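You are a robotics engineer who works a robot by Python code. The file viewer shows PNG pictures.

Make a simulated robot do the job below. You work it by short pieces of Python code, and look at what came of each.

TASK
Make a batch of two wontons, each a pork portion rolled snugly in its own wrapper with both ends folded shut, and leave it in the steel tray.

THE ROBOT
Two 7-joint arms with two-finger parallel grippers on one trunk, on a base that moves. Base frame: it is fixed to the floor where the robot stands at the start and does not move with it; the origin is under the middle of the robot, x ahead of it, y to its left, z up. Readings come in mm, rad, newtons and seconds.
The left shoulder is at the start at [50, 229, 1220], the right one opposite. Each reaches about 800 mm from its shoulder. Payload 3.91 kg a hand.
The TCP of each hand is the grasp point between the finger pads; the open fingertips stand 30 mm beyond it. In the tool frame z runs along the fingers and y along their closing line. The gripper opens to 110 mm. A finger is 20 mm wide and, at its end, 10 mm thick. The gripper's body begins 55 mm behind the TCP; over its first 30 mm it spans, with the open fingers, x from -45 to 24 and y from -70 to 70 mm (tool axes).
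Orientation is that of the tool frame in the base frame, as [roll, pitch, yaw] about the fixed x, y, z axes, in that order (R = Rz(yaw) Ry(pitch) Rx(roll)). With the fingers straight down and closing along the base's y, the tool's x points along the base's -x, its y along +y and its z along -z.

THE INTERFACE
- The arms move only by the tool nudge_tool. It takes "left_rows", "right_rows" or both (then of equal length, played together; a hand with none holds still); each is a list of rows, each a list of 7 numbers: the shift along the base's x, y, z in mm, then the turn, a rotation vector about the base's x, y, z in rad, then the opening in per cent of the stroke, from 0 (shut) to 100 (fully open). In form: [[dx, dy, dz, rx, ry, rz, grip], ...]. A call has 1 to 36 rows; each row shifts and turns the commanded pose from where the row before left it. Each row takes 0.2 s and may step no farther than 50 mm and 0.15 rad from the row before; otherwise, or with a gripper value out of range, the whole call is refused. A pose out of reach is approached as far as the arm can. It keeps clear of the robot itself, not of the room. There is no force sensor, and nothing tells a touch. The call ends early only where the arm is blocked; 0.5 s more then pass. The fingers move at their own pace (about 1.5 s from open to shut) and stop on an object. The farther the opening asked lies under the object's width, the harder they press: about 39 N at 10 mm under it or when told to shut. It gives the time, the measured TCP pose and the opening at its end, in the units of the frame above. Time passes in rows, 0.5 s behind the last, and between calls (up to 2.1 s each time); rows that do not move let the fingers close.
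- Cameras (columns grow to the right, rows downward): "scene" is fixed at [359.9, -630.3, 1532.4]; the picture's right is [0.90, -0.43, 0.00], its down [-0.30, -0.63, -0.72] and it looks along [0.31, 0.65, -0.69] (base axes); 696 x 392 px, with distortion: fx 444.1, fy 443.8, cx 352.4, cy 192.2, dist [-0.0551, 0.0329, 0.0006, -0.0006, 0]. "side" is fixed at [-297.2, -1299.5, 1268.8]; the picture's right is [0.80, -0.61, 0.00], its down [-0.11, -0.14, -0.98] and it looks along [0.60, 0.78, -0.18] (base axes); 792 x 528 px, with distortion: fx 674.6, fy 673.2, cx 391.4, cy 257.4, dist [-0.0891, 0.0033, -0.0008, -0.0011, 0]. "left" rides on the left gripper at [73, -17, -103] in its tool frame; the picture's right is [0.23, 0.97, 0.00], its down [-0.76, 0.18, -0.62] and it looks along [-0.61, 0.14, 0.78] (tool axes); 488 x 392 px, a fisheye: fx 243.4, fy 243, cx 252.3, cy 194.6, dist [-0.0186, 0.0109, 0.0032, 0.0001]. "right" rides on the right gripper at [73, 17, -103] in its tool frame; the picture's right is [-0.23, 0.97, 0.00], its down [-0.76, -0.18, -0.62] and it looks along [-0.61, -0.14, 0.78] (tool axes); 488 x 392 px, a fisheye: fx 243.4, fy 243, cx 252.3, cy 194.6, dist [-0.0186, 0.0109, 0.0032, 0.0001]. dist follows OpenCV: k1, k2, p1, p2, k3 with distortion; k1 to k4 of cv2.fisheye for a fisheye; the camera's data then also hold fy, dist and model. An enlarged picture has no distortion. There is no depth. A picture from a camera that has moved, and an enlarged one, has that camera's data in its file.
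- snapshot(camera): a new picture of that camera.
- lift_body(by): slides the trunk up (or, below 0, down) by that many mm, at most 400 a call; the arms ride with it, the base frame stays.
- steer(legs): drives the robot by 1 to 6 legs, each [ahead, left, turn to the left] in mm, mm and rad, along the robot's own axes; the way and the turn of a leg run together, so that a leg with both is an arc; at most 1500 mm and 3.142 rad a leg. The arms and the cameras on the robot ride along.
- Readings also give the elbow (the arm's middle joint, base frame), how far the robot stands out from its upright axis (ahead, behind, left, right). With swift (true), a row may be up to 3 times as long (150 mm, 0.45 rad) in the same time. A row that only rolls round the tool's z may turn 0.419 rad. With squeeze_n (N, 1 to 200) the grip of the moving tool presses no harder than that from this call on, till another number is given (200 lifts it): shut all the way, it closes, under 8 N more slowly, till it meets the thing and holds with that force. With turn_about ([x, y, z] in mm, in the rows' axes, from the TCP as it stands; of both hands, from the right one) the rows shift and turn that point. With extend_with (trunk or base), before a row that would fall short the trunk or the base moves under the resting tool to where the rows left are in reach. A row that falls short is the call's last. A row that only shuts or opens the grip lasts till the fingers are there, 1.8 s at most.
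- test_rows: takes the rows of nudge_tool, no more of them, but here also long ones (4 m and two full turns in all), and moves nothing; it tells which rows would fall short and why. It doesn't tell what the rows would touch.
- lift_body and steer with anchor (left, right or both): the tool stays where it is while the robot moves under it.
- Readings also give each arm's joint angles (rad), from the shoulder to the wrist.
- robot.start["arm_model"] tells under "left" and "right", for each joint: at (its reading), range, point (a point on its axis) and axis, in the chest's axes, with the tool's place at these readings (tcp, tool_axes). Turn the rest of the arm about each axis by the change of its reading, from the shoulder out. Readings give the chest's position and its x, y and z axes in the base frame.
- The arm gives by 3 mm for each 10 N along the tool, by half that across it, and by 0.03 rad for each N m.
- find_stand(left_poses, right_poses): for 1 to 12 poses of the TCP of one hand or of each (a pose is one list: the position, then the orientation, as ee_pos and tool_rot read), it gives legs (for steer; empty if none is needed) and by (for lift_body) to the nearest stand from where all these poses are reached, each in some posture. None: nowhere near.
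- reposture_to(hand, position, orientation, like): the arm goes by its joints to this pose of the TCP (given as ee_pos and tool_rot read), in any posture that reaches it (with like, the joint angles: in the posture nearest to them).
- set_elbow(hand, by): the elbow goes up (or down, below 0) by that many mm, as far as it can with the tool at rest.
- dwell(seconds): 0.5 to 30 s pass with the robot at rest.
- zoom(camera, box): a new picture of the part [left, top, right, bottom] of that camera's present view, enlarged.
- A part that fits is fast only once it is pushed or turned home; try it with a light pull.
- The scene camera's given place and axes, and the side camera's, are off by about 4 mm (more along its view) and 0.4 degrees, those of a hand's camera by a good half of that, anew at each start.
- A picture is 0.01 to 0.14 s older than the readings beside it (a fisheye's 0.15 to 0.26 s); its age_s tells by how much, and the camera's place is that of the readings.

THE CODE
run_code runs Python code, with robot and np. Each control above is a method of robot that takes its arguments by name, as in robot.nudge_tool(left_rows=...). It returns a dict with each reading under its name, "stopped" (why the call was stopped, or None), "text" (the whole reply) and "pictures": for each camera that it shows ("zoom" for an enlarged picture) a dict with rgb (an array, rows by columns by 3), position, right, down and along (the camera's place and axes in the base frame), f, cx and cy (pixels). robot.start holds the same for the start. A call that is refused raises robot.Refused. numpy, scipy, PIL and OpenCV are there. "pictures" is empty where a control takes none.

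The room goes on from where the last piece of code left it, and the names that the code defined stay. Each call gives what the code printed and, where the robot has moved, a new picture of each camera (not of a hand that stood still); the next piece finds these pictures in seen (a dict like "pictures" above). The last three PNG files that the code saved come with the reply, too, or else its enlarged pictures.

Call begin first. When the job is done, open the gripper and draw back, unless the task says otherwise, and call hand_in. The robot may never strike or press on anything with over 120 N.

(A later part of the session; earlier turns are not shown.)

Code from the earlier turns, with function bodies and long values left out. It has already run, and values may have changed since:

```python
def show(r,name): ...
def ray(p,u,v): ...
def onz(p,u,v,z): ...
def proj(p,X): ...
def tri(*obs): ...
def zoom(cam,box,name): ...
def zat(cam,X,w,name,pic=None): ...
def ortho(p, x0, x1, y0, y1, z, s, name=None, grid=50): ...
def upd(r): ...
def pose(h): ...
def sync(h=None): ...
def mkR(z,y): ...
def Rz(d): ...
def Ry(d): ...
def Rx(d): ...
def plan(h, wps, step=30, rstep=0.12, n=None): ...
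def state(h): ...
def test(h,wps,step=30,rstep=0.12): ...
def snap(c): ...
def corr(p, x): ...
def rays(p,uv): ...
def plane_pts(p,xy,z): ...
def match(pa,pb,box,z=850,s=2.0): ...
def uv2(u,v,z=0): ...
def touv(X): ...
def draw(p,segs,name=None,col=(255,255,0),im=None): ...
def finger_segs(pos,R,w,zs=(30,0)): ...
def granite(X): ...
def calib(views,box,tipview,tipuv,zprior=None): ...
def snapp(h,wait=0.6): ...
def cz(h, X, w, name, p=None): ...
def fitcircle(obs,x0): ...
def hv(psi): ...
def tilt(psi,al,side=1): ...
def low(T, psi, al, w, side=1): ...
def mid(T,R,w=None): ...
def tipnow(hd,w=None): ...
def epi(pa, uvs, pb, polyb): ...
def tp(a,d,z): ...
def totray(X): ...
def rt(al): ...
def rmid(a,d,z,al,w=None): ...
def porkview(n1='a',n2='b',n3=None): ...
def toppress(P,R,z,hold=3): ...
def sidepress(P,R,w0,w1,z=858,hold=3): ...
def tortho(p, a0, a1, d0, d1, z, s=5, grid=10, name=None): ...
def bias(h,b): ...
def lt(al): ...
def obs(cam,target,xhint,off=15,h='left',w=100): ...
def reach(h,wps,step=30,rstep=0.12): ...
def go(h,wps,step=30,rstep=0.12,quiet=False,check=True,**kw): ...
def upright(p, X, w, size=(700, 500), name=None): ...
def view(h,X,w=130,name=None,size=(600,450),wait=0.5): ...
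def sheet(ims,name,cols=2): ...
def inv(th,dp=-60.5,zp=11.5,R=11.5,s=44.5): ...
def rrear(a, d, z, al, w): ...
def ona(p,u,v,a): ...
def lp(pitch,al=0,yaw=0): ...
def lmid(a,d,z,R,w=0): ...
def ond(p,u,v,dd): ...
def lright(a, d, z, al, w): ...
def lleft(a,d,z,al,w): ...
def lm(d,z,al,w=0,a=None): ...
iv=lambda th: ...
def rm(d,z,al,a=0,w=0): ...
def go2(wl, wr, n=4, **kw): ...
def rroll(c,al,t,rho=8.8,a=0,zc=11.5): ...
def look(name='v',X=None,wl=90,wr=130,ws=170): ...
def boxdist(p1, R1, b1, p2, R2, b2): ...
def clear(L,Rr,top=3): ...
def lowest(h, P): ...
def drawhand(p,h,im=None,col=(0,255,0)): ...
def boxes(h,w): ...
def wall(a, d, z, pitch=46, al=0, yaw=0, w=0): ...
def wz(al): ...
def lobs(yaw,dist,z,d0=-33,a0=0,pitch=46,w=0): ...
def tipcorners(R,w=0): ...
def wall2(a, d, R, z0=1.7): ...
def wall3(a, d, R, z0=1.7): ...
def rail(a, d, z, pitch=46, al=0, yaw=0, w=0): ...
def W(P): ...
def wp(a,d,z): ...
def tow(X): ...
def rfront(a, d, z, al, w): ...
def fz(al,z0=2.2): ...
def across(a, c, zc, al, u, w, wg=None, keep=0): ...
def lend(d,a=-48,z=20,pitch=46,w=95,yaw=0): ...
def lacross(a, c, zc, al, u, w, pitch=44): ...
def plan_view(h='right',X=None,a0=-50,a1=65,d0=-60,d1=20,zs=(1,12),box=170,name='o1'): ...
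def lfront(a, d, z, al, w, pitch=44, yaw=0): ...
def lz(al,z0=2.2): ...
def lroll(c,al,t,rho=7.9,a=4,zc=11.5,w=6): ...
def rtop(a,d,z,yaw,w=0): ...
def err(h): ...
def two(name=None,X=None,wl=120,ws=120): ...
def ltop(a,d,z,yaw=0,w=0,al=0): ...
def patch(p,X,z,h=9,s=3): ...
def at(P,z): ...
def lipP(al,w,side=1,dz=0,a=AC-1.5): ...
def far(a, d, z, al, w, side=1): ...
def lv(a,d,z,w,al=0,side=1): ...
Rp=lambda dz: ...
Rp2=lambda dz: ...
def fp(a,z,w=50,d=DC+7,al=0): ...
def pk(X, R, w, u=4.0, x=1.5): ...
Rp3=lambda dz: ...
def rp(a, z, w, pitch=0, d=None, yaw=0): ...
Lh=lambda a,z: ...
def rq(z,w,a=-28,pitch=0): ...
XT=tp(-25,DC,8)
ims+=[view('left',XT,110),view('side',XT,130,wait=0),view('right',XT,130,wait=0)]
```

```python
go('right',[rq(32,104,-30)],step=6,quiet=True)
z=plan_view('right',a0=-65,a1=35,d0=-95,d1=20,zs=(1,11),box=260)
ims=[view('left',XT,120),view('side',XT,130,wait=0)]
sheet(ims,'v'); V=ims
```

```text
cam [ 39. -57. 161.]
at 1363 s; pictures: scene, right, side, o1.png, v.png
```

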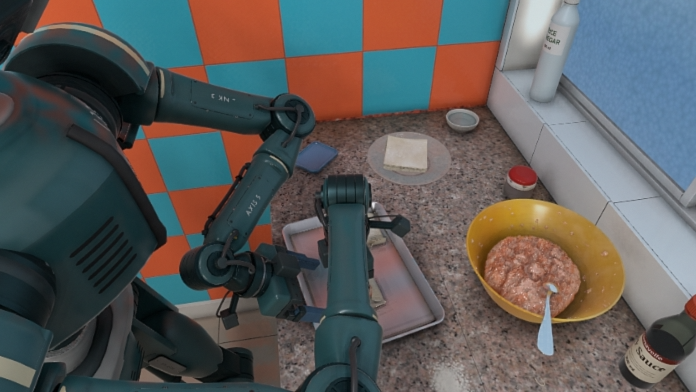

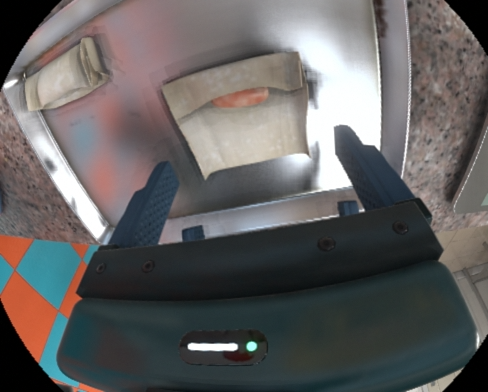

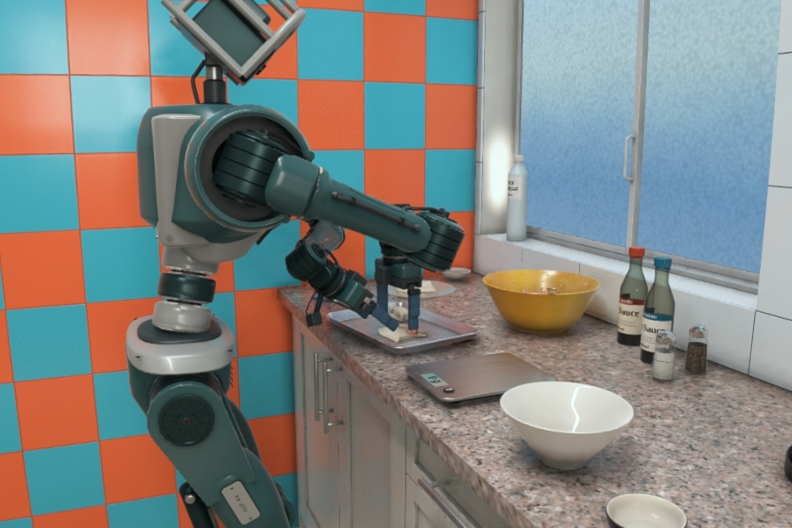

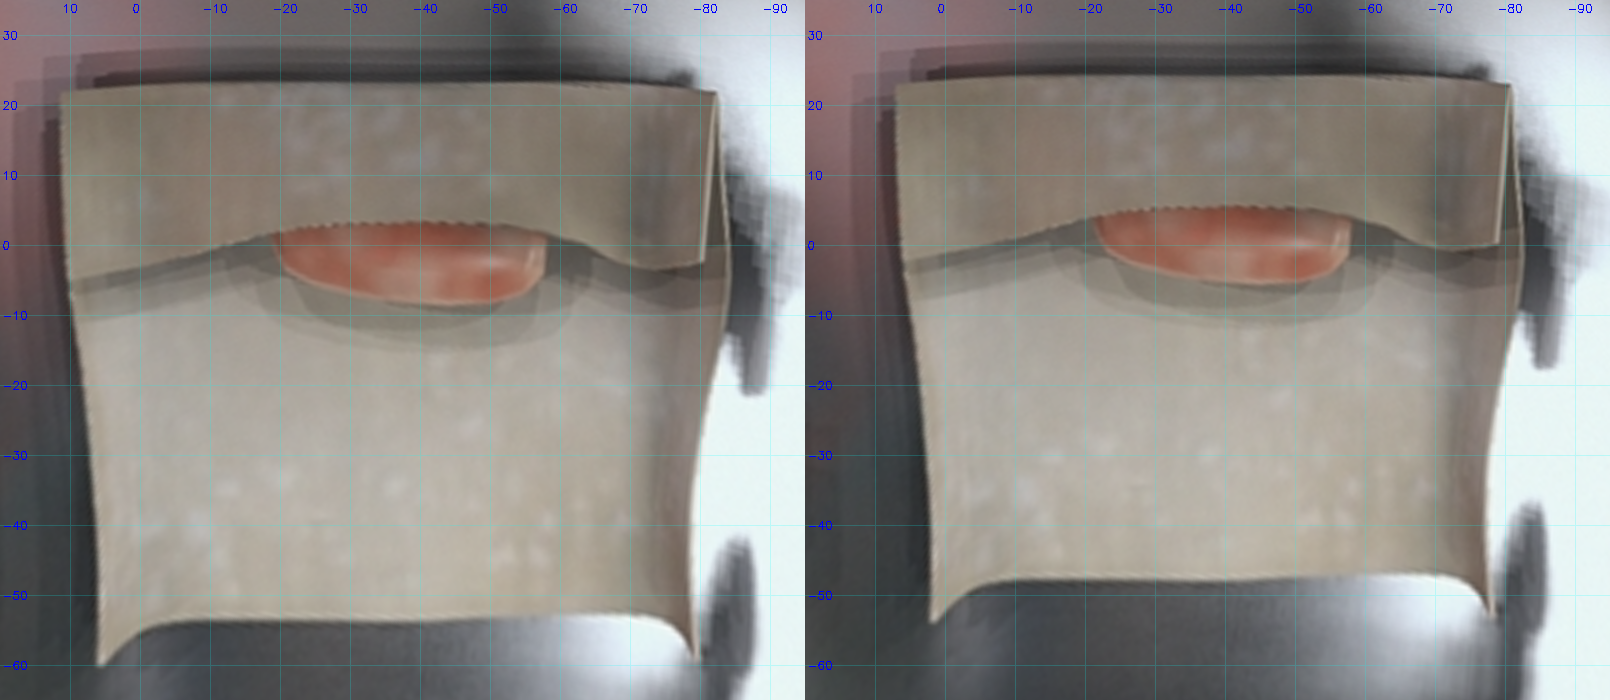

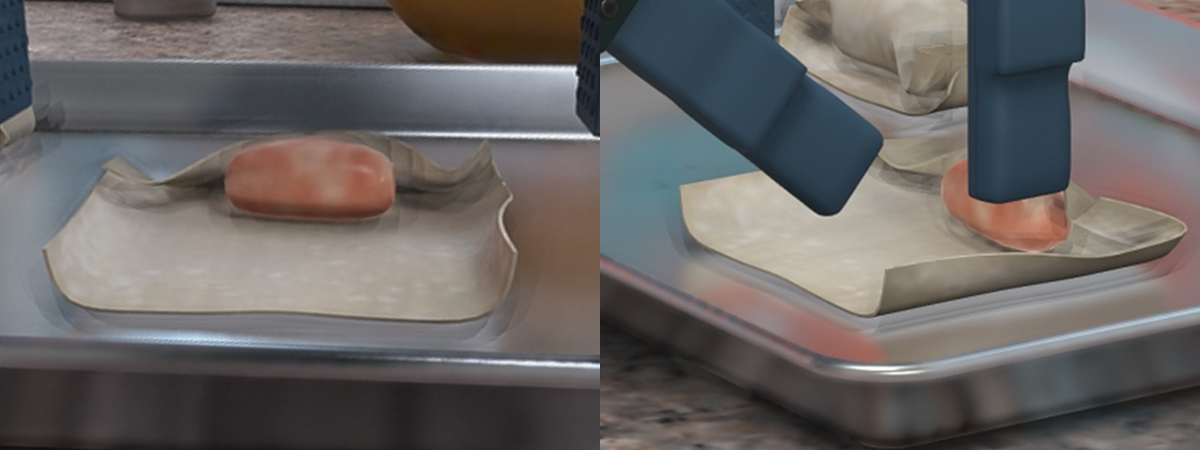

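```python
DC=-38.5
Lp=lambda z,dd=-4,w=4:rail(-52,DC+dd,z,50,0,0,w)
def pin(x,z,al,w,a=-27): return rmid(a,DC+x,z,al,w)
for P in (pin(37.5,3,0,14),pin(25,15,20,0),pin(10,8.5,40,0)): print(clear(Lp(-1),P))
for P in (pin(-37.5,3,0,14),pin(-25,15,-10,0),pin(-10,6,-20,0)): print(clear(Lp(-1,4),P),reach('right',[P])[0])
```

```text
[(8.4, 'tipA', 'fA'), (9.2, 'box', 'box'), (12.5, 'tipA', 'tipA')]
[(7.1, 'tipA', 'tipA'), (9.2, 'box', 'box'), (12.7, 'tipA', 'fA')]
[(1.8, 'tipB', 'fA'), (3.3, 'tipA', 'tipA'), (3.3, 'tipA', 'tipB')]
[(8.4, 'tipB', 'fB'), (9.2, 'box', 'box'), (12.5, 'tipB', 'tipB')] True
[(7.4, 'tipB', 'tipB'), (9.2, 'box', 'box'), (15.3, 'tipB', 'fB')] True
[(3.3, 'tipA', 'tipB'), (3.3, 'tipB', 'tipA'), (3.3, 'tipB', 'tipB')] True
at 1363 s; pictures: scene, side
```

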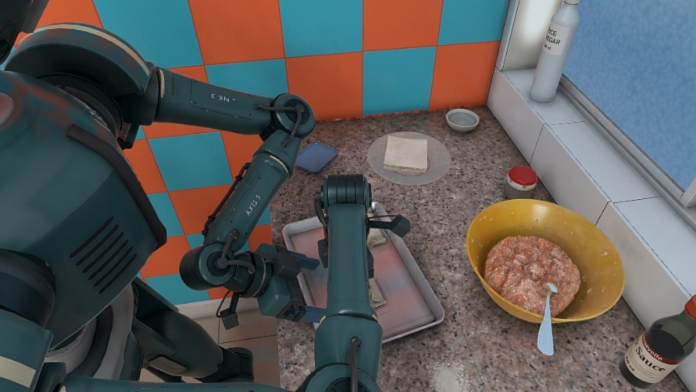

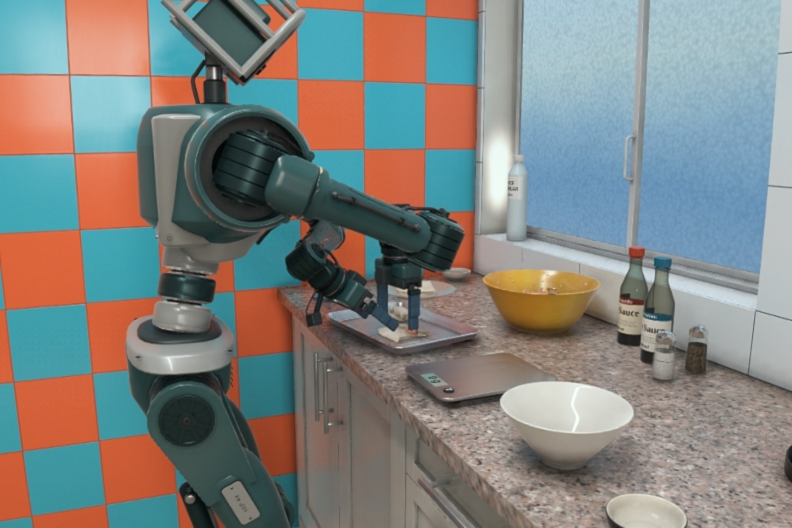

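```python
Lp=lambda z,dd=-4,w=4:rail(-53,DC+dd,z,50,0,0,w)
def pin(x,z,al,w,a=-23): return rmid(a,DC+x,z,al,w)
go('right',[pin(38,30,0,16)],step=10,quiet=True)
go('left',[rail(-70,DC-4,28,50,0,0,4),Lp(10)],step=6,quiet=True)
go('left',[Lp(-1.4)],step=2.5)
go('right',[pin(38,3.2,0,16)],step=4)
ims=[view('left',XT,110),view('right',XT,120,wait=0)]
go('right',[pin(38,3.2,0,8),pin(38,3.2,0,0)],squeeze_n=8); robot.dwell(seconds=0.7)
ims+=[view('left',XT,110),view('right',XT,120,wait=0)]
sheet(ims,'v')
```

```text
left pos [ 507.3 -226.8  880.2] err [ 2.294 -1.913  3.039] rerr [-0.001  0.004  0.001] w 3.8 q [ 1.1   0.31 -1.99  2.1   0.16 -1.85  2.13] elb [535.2, 24.6, 1077.4]
right pos [ 553.9 -185.4  882.9] err [-1.132  1.294 -2.3  ] rerr [-0.003 -0.004 -0.003] w 15.7 q [ 1.14 -0.09 -1.54  1.32 -2.01  1.54  1.22] elb [410.0, -449.3, 1092.8]
right pos [ 553.8 -186.2  884.5] err [-1.232  0.494 -0.7  ] rerr [-0.003 -0.004 -0.003] w 1.6 q [ 1.14 -0.09 -1.54  1.33 -2.01  1.54  1.22] elb [410.9, -448.6, 1093.8]
at 1372 s; pictures: scene, right, left, side, v.png
```

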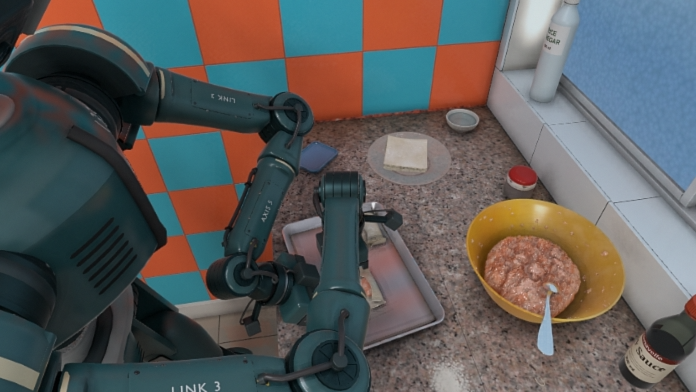

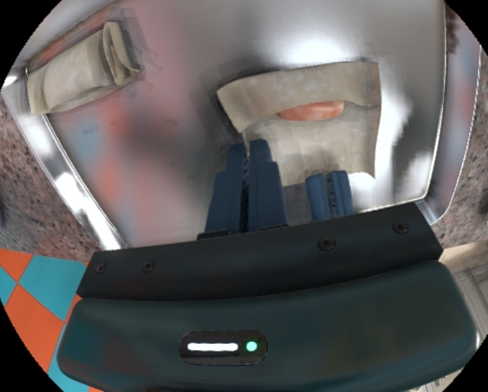

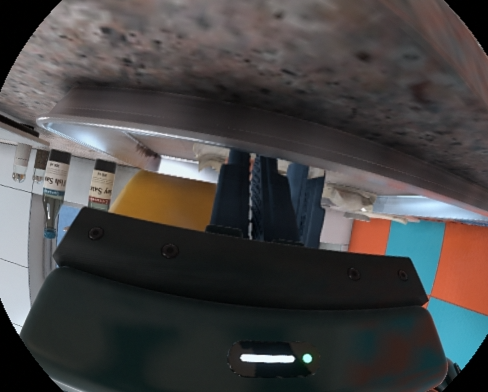

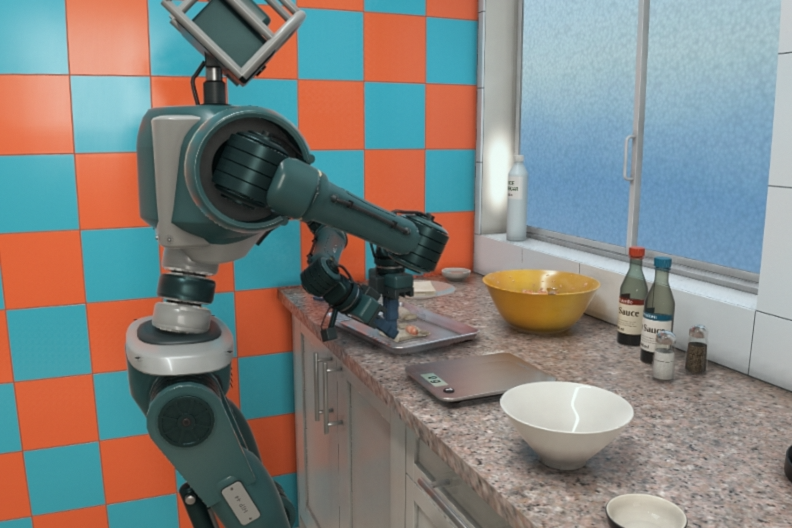

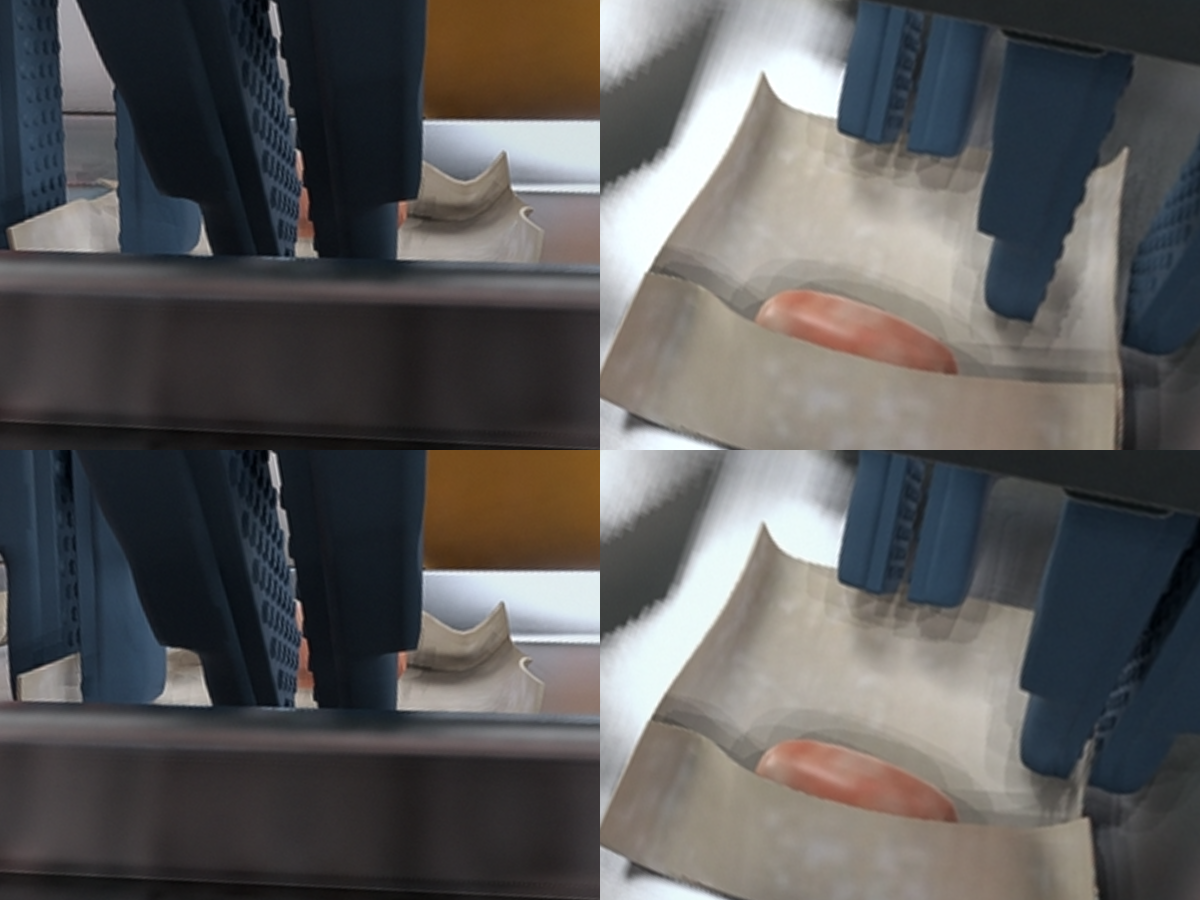

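```python
go('right',[pin(35,10.5,5,0),pin(26,15,15,0)],step=1.8,rstep=0.04,quiet=True)
ims=[view('right',XT,120),view('side',XT,130,wait=0)]
go('right',[pin(18,13.5,25,0),pin(12,9.5,33,0)],step=1.8,rstep=0.04,quiet=True)
ims+=[view('right',XT,120),view('side',XT,130,wait=0),view('left',XT,110,wait=0),view('scene',XT,130,wait=0)]
sheet(ims,'v',3)
```

```text
at 1379 s; pictures: scene, right, side, v.png
```

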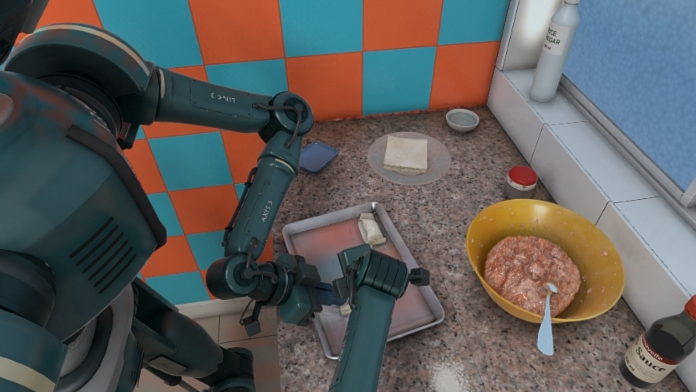

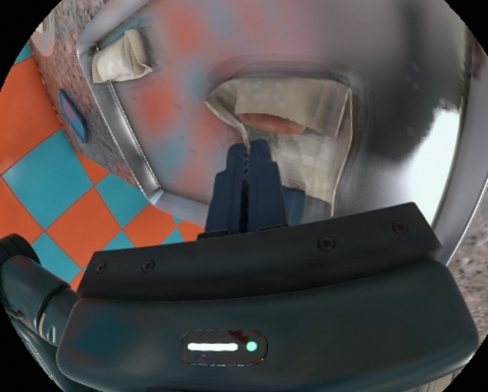

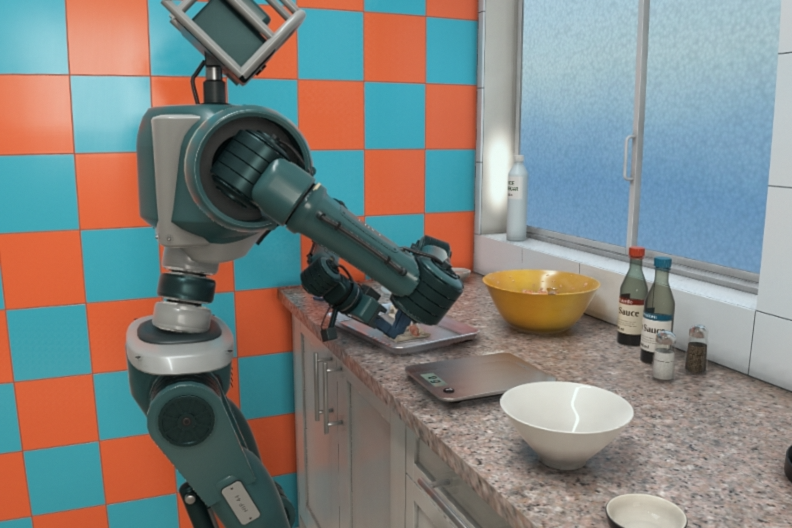

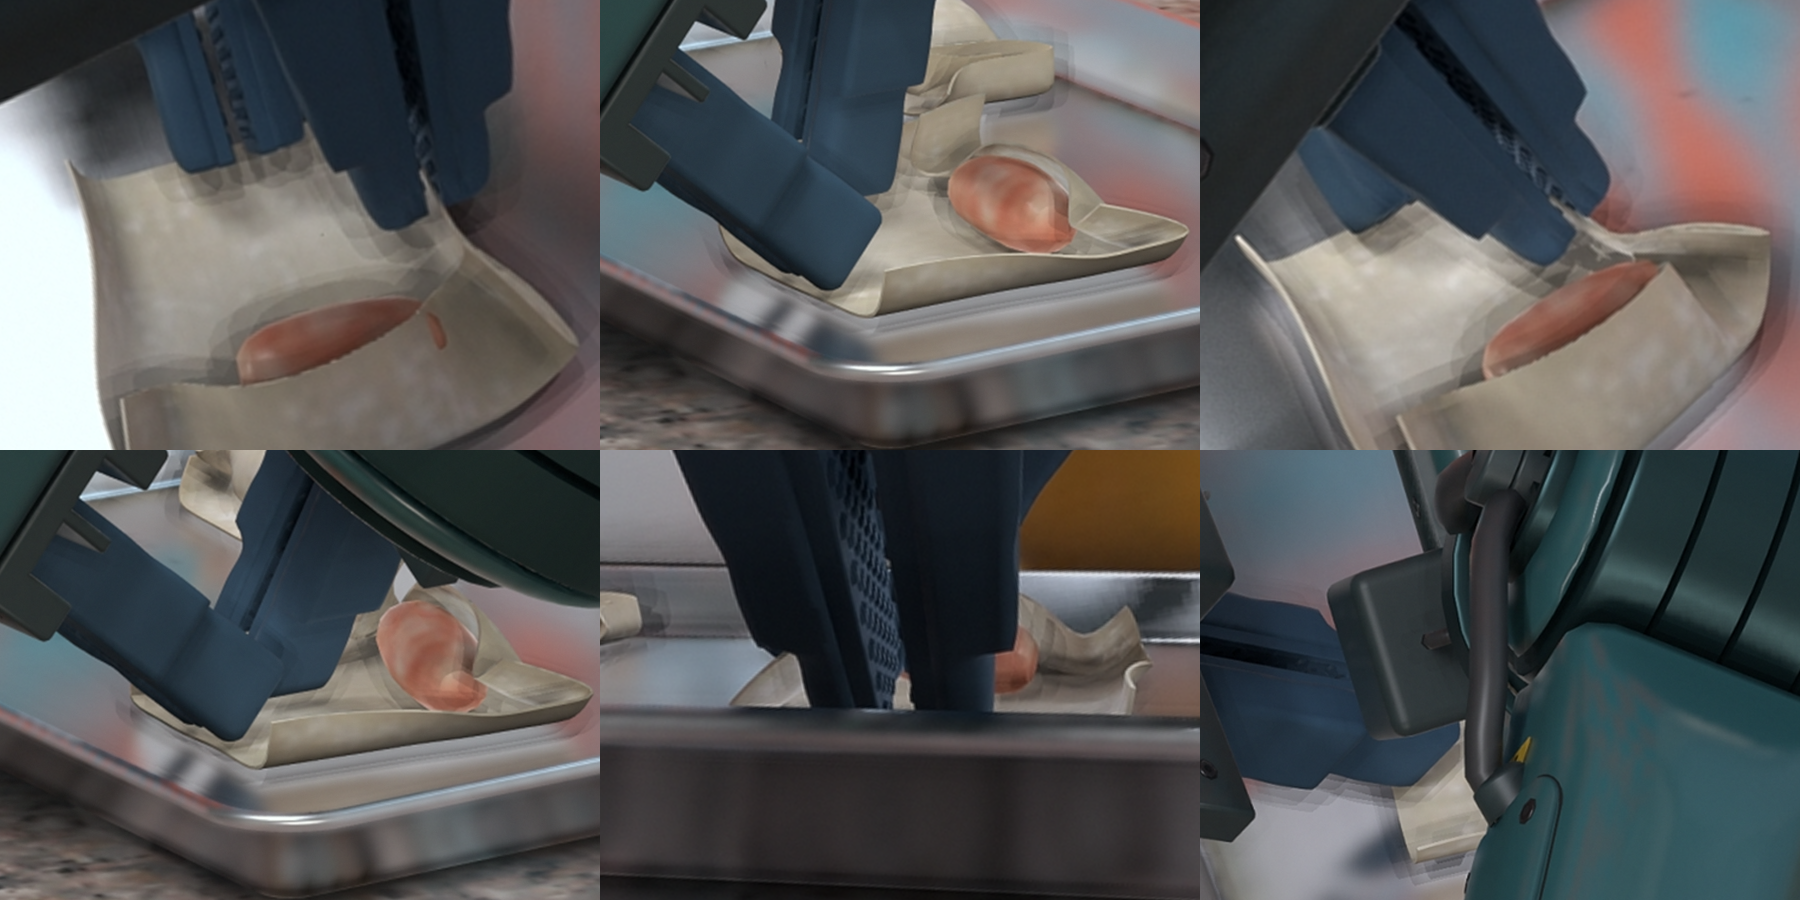

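```python
z=plan_view('right',a0=-65,a1=35,d0=-105,d1=10,zs=(1,11),box=280)
sheet([view('right',tp(0,-30,10),80,wait=0),view('side',tp(0,-35,10),90,wait=0)],'v')
```

```text
cam [  48. -114.  107.]
at 1380 s; pictures: scene, side, o1.png, v.png
```

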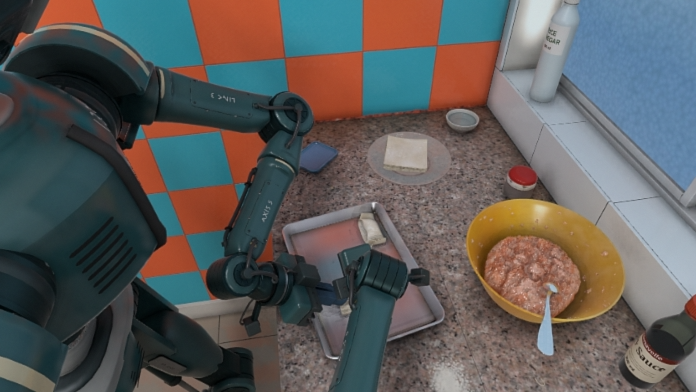

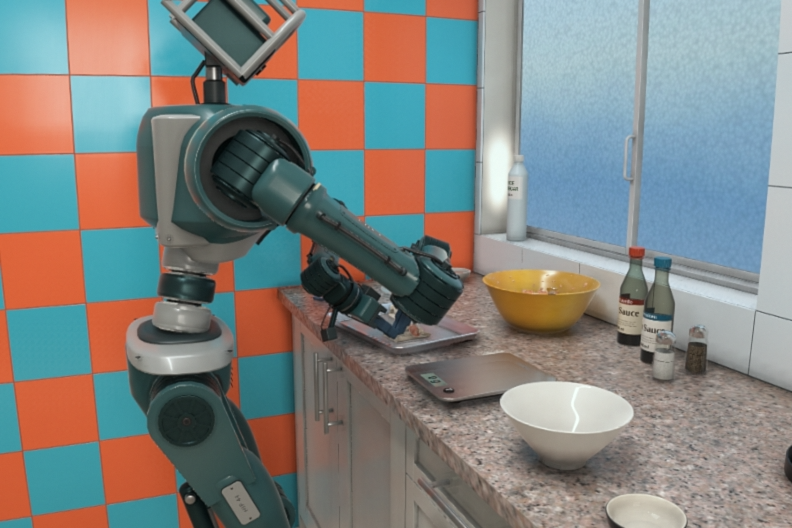

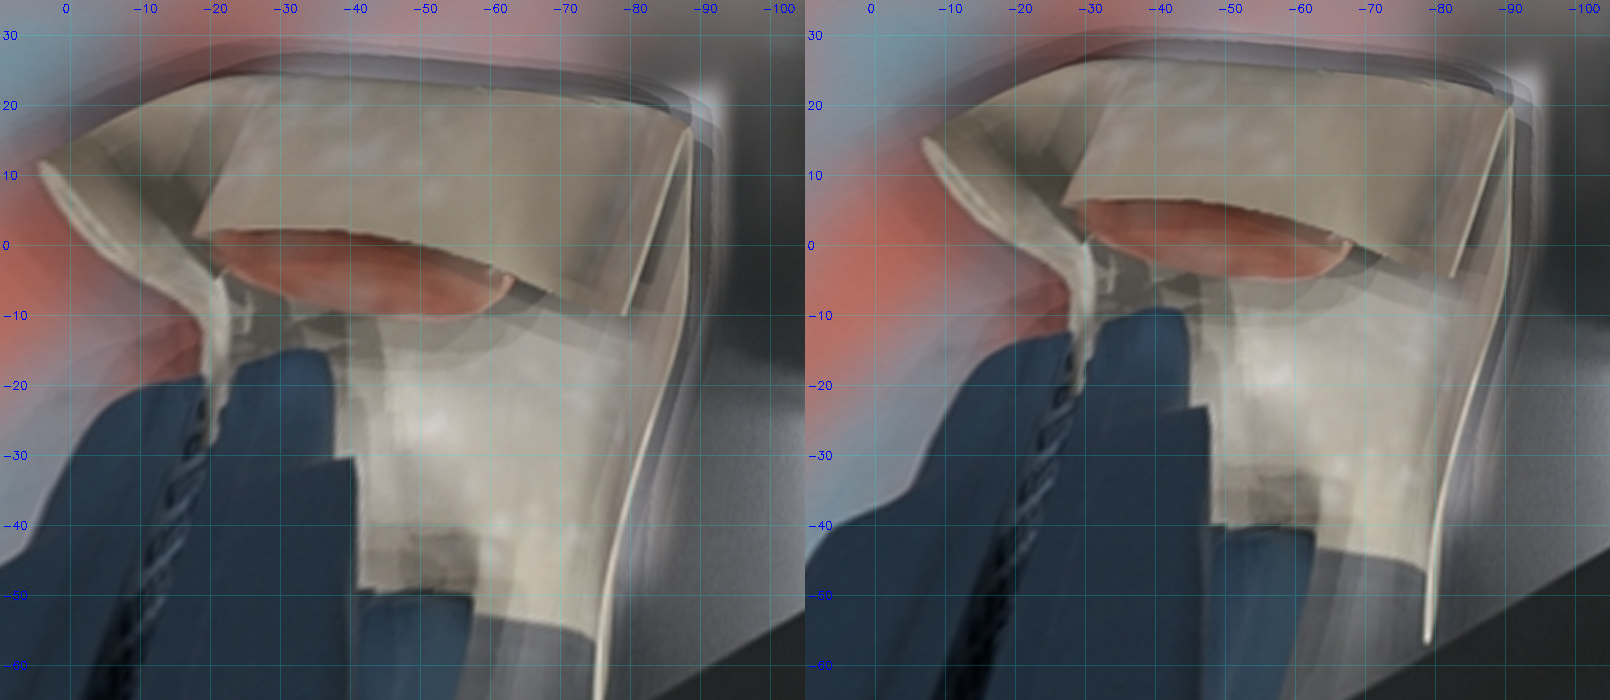

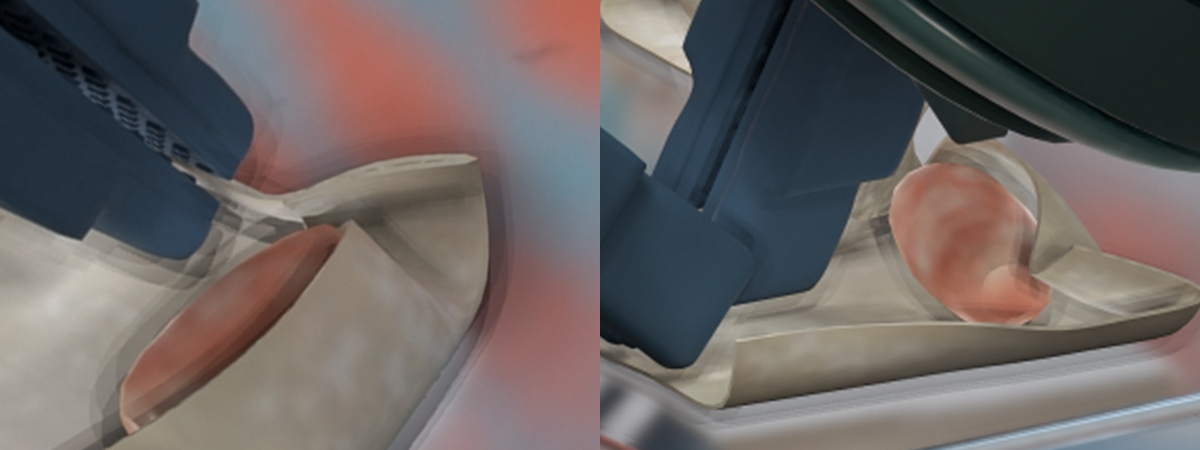

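```python
go('left',[Lp(-2.6)],step=1,quiet=True)
go('right',[pin(7,9,36,0),pin(6.5,7.3,38,0)],step=1.2,rstep=0.03,quiet=True)
ims=[view('right',XT,120),view('side',XT,130,wait=0),view('left',XT,110,wait=0)]
go('right',[pin(6.5,8.5,38,6)],step=1,quiet=True,squeeze_n=200)
go('right',[pin(3,14,38,7),pin(-4,26,35,8)],step=2,quiet=True)
go('right',[rq(36,60,-20)],step=8,quiet=True)
ims+=[view('right',XT,120),view('side',XT,130,wait=0),view('left',XT,110,wait=0)]
sheet(ims,'v',3)
z=plan_view('right',a0=-65,a1=35,d0=-105,d1=10,zs=(1,11),box=260)
```

```text
cam [ 49. -59. 166.]
at 1389 s; pictures: scene, right, side, v.png, o1.png
```

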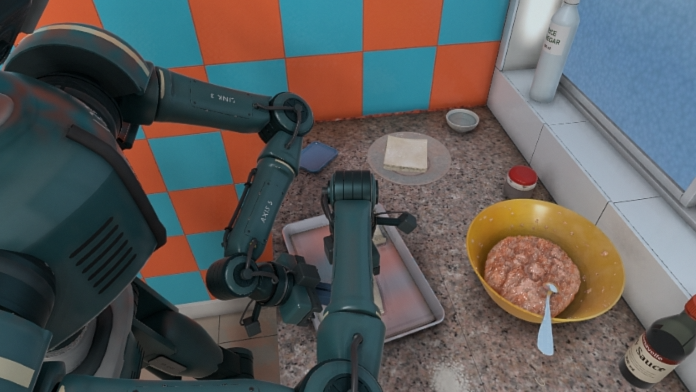

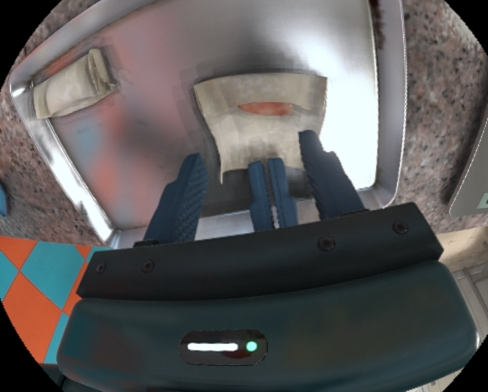

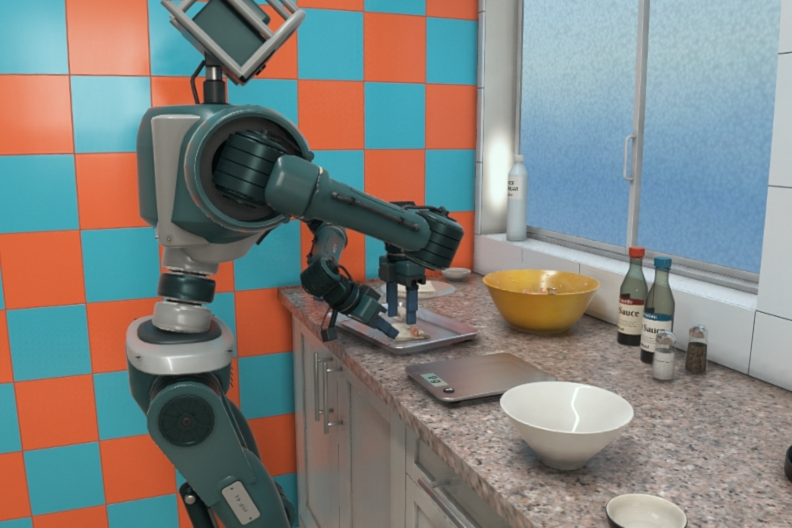

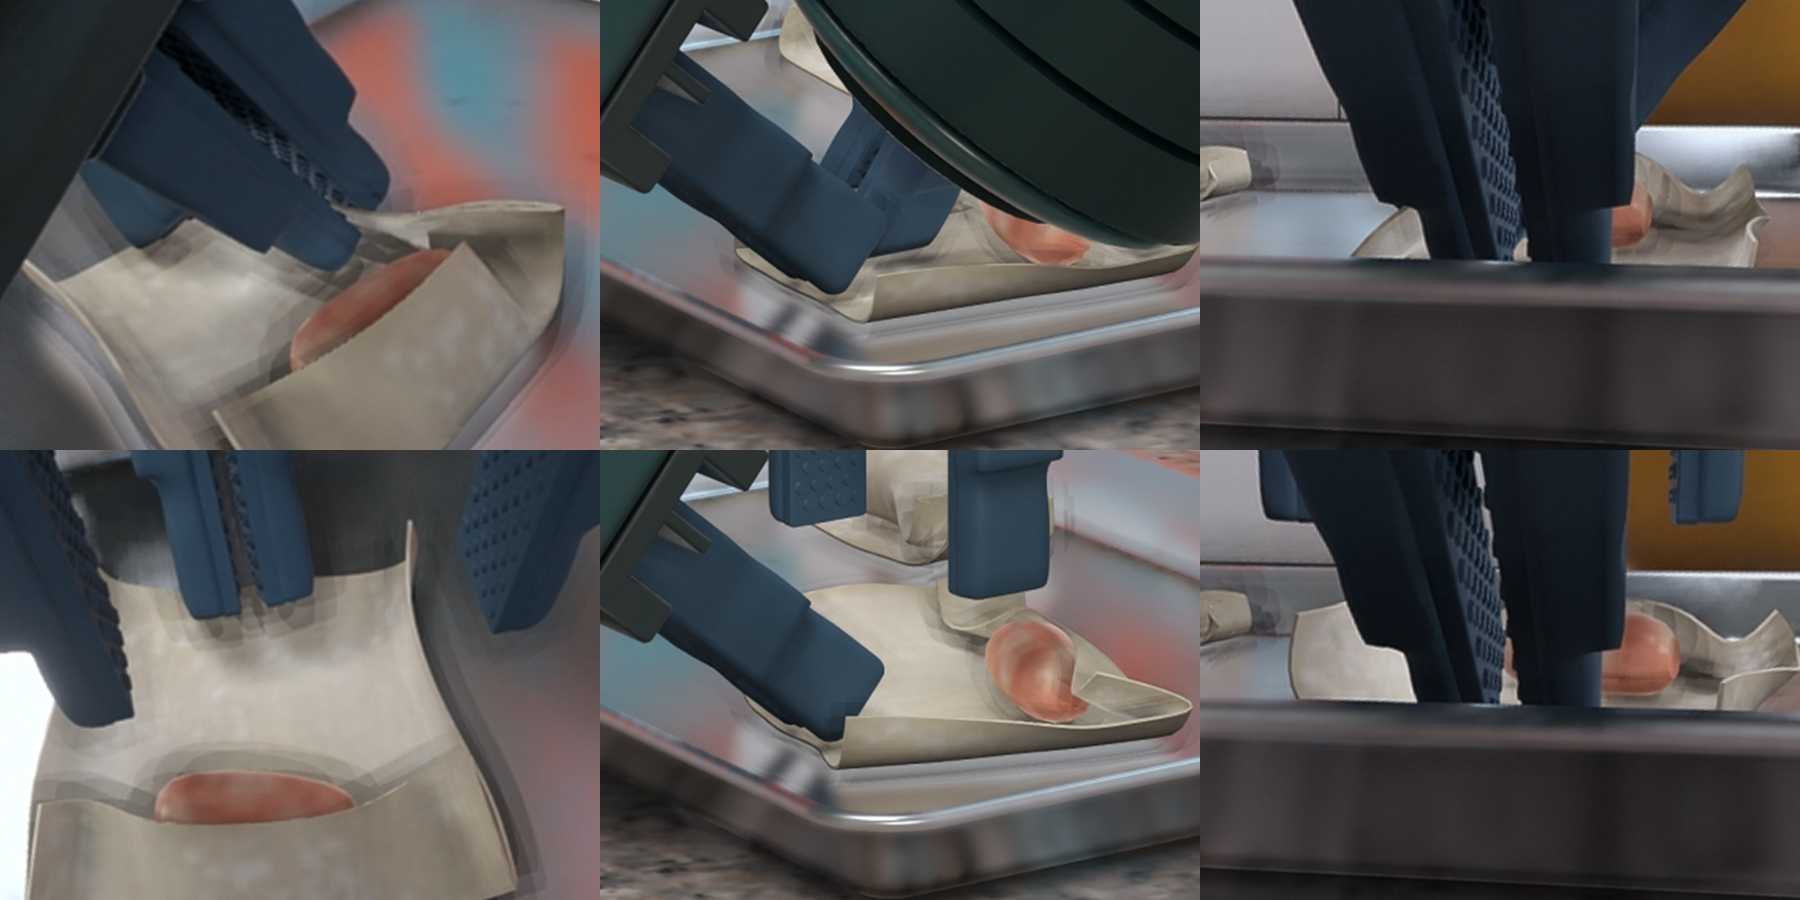

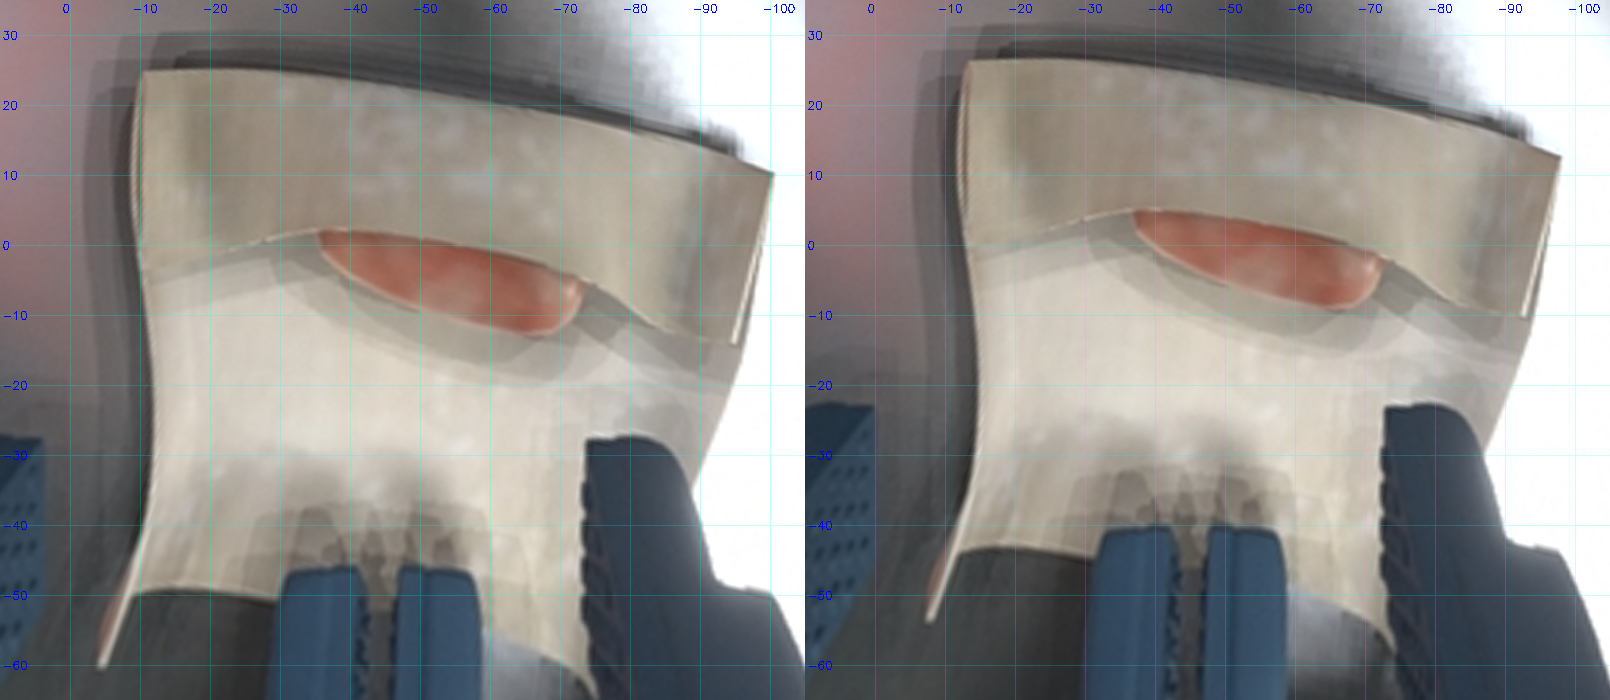

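```python
go('left',[Lp(8),rail(-70,DC,28,50,0,0,4),rail(-84,DC,34,50,0,0,100)],step=6,quiet=True)
go('right',[rp(-30,30,30,0,-49,-10.8),rp(-30,5,30,0,-49,-10.8)],step=6,quiet=True)
go('right',[rp(-30,0.3,30,0,-49,-10.8)],step=1.5,quiet=True)
go('right',[rp(-27,0.3,30,0,-39.5,0)],step=1.5,rstep=0.025,quiet=True)
go('right',[rq(8,30,-27),rq(30,30,-27),rq(32,104,-30)],step=4,quiet=True)
ims=[view('left',XT,120),view('side',XT,130,wait=0)]
sheet(ims,'v'); V=ims
z=plan_view('right',a0=-65,a1=35,d0=-95,d1=15,zs=(1,15),box=260)
```

```text
cam [ 39. -57. 164.]
at 1400 s; pictures: scene, right, left, side, v.png, o1.png
```

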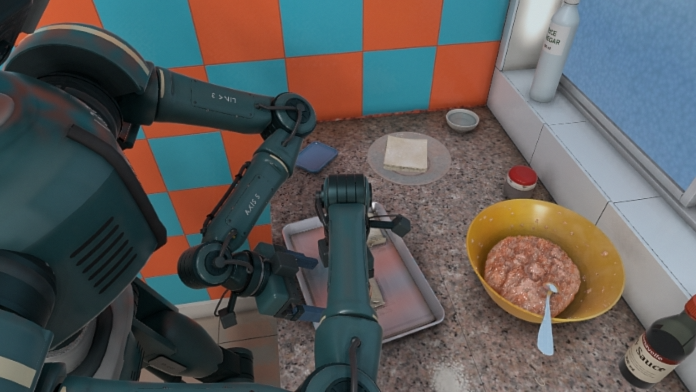

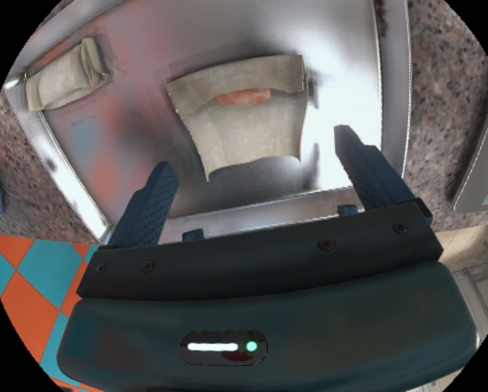

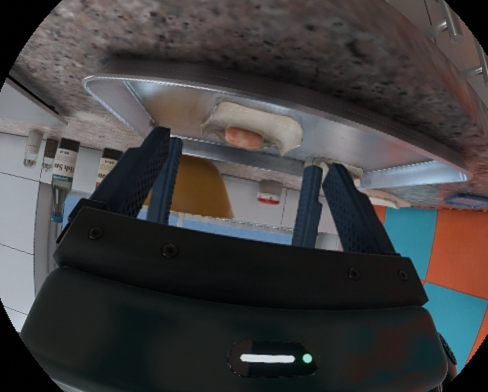

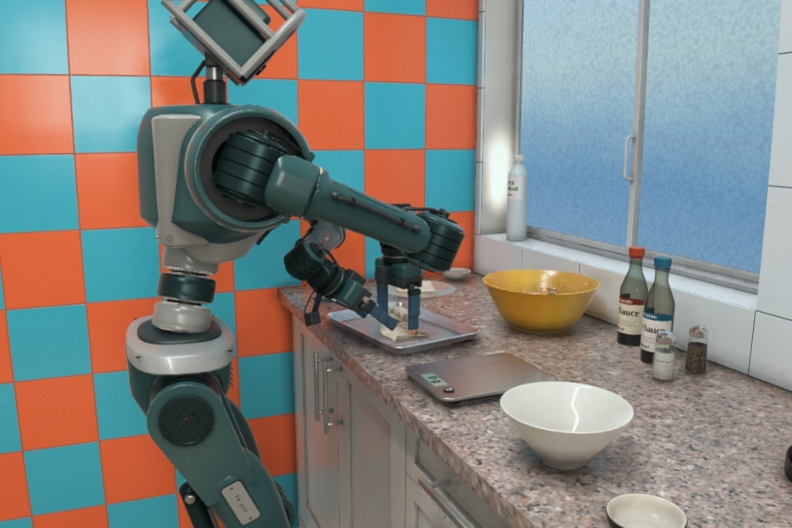

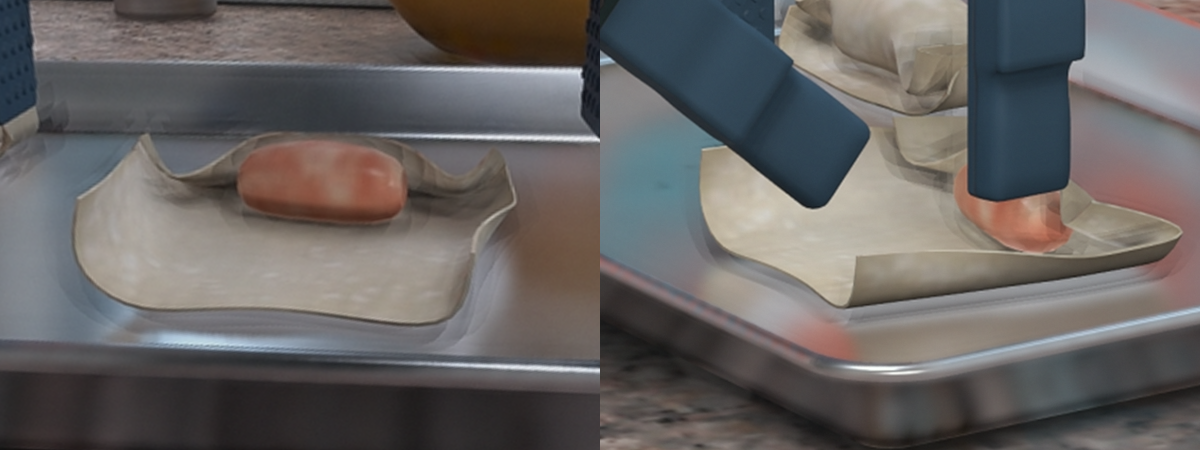

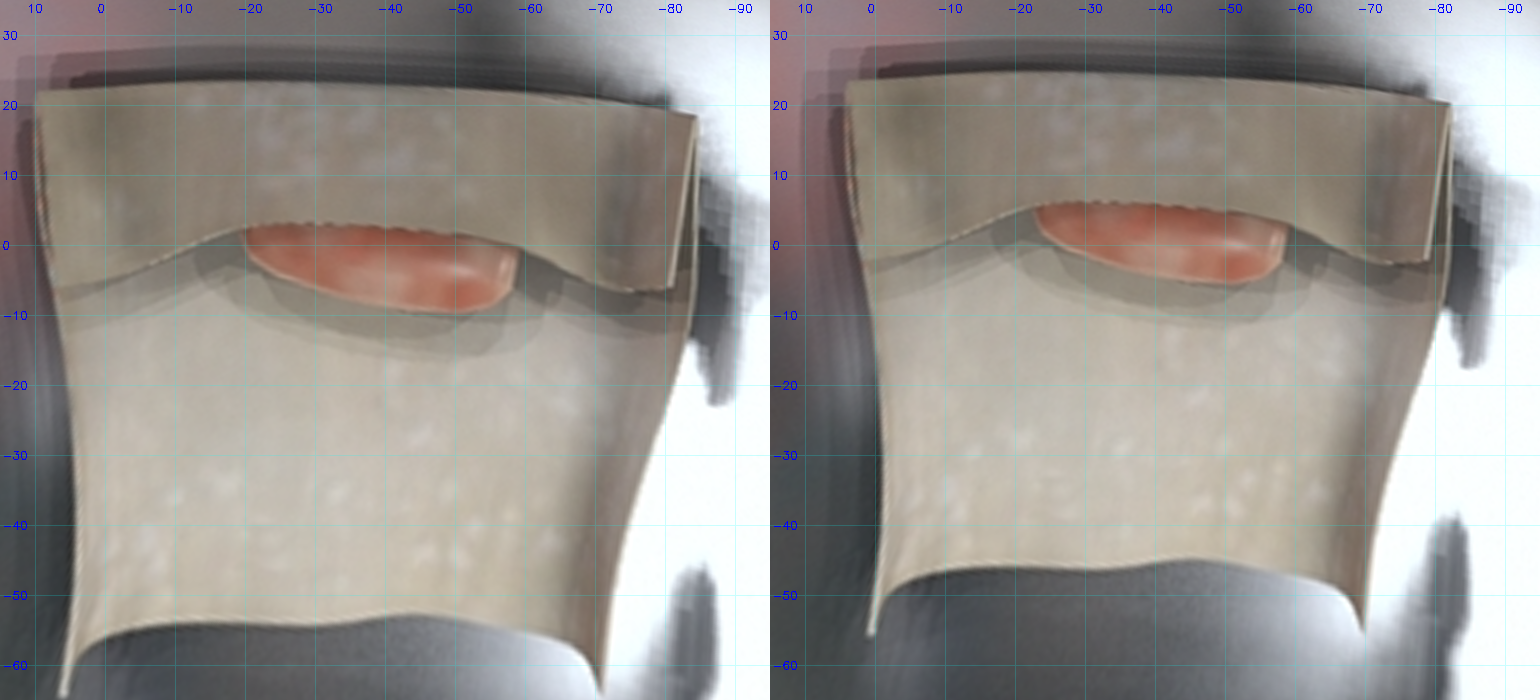

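```python
def r2(z,w,al=0,a=-38,d=-35.5,yaw=-3): return mid(tp(a,d,z),Rz(yaw)*rt(al),w)
XT=tp(-32,-36,8)
go('right',[r2(22,88,5,d=-36.5),r2(4.5,88,5,d=-36.5)],step=5,quiet=True)
go('right',[r2(4.5,78,5,d=-36.5),r2(4.5,72,5,d=-36.5)],step=1,quiet=True)
ims=[view('left',XT,110),view('side',XT,130,wait=0),view('right',XT,130,wait=0)]
go('right',[r2(7.5,65,3.3,d=-36),r2(10,58,1.5),r2(11,52,0,d=-35)],step=1,rstep=0.02,quiet=True)
ims+=[view('left',XT,110),view('side',XT,130,wait=0),view('right',XT,130,wait=0)]
sheet(ims,'v',3)
```

```text
at 1406 s; pictures: scene, right, side, v.png
```

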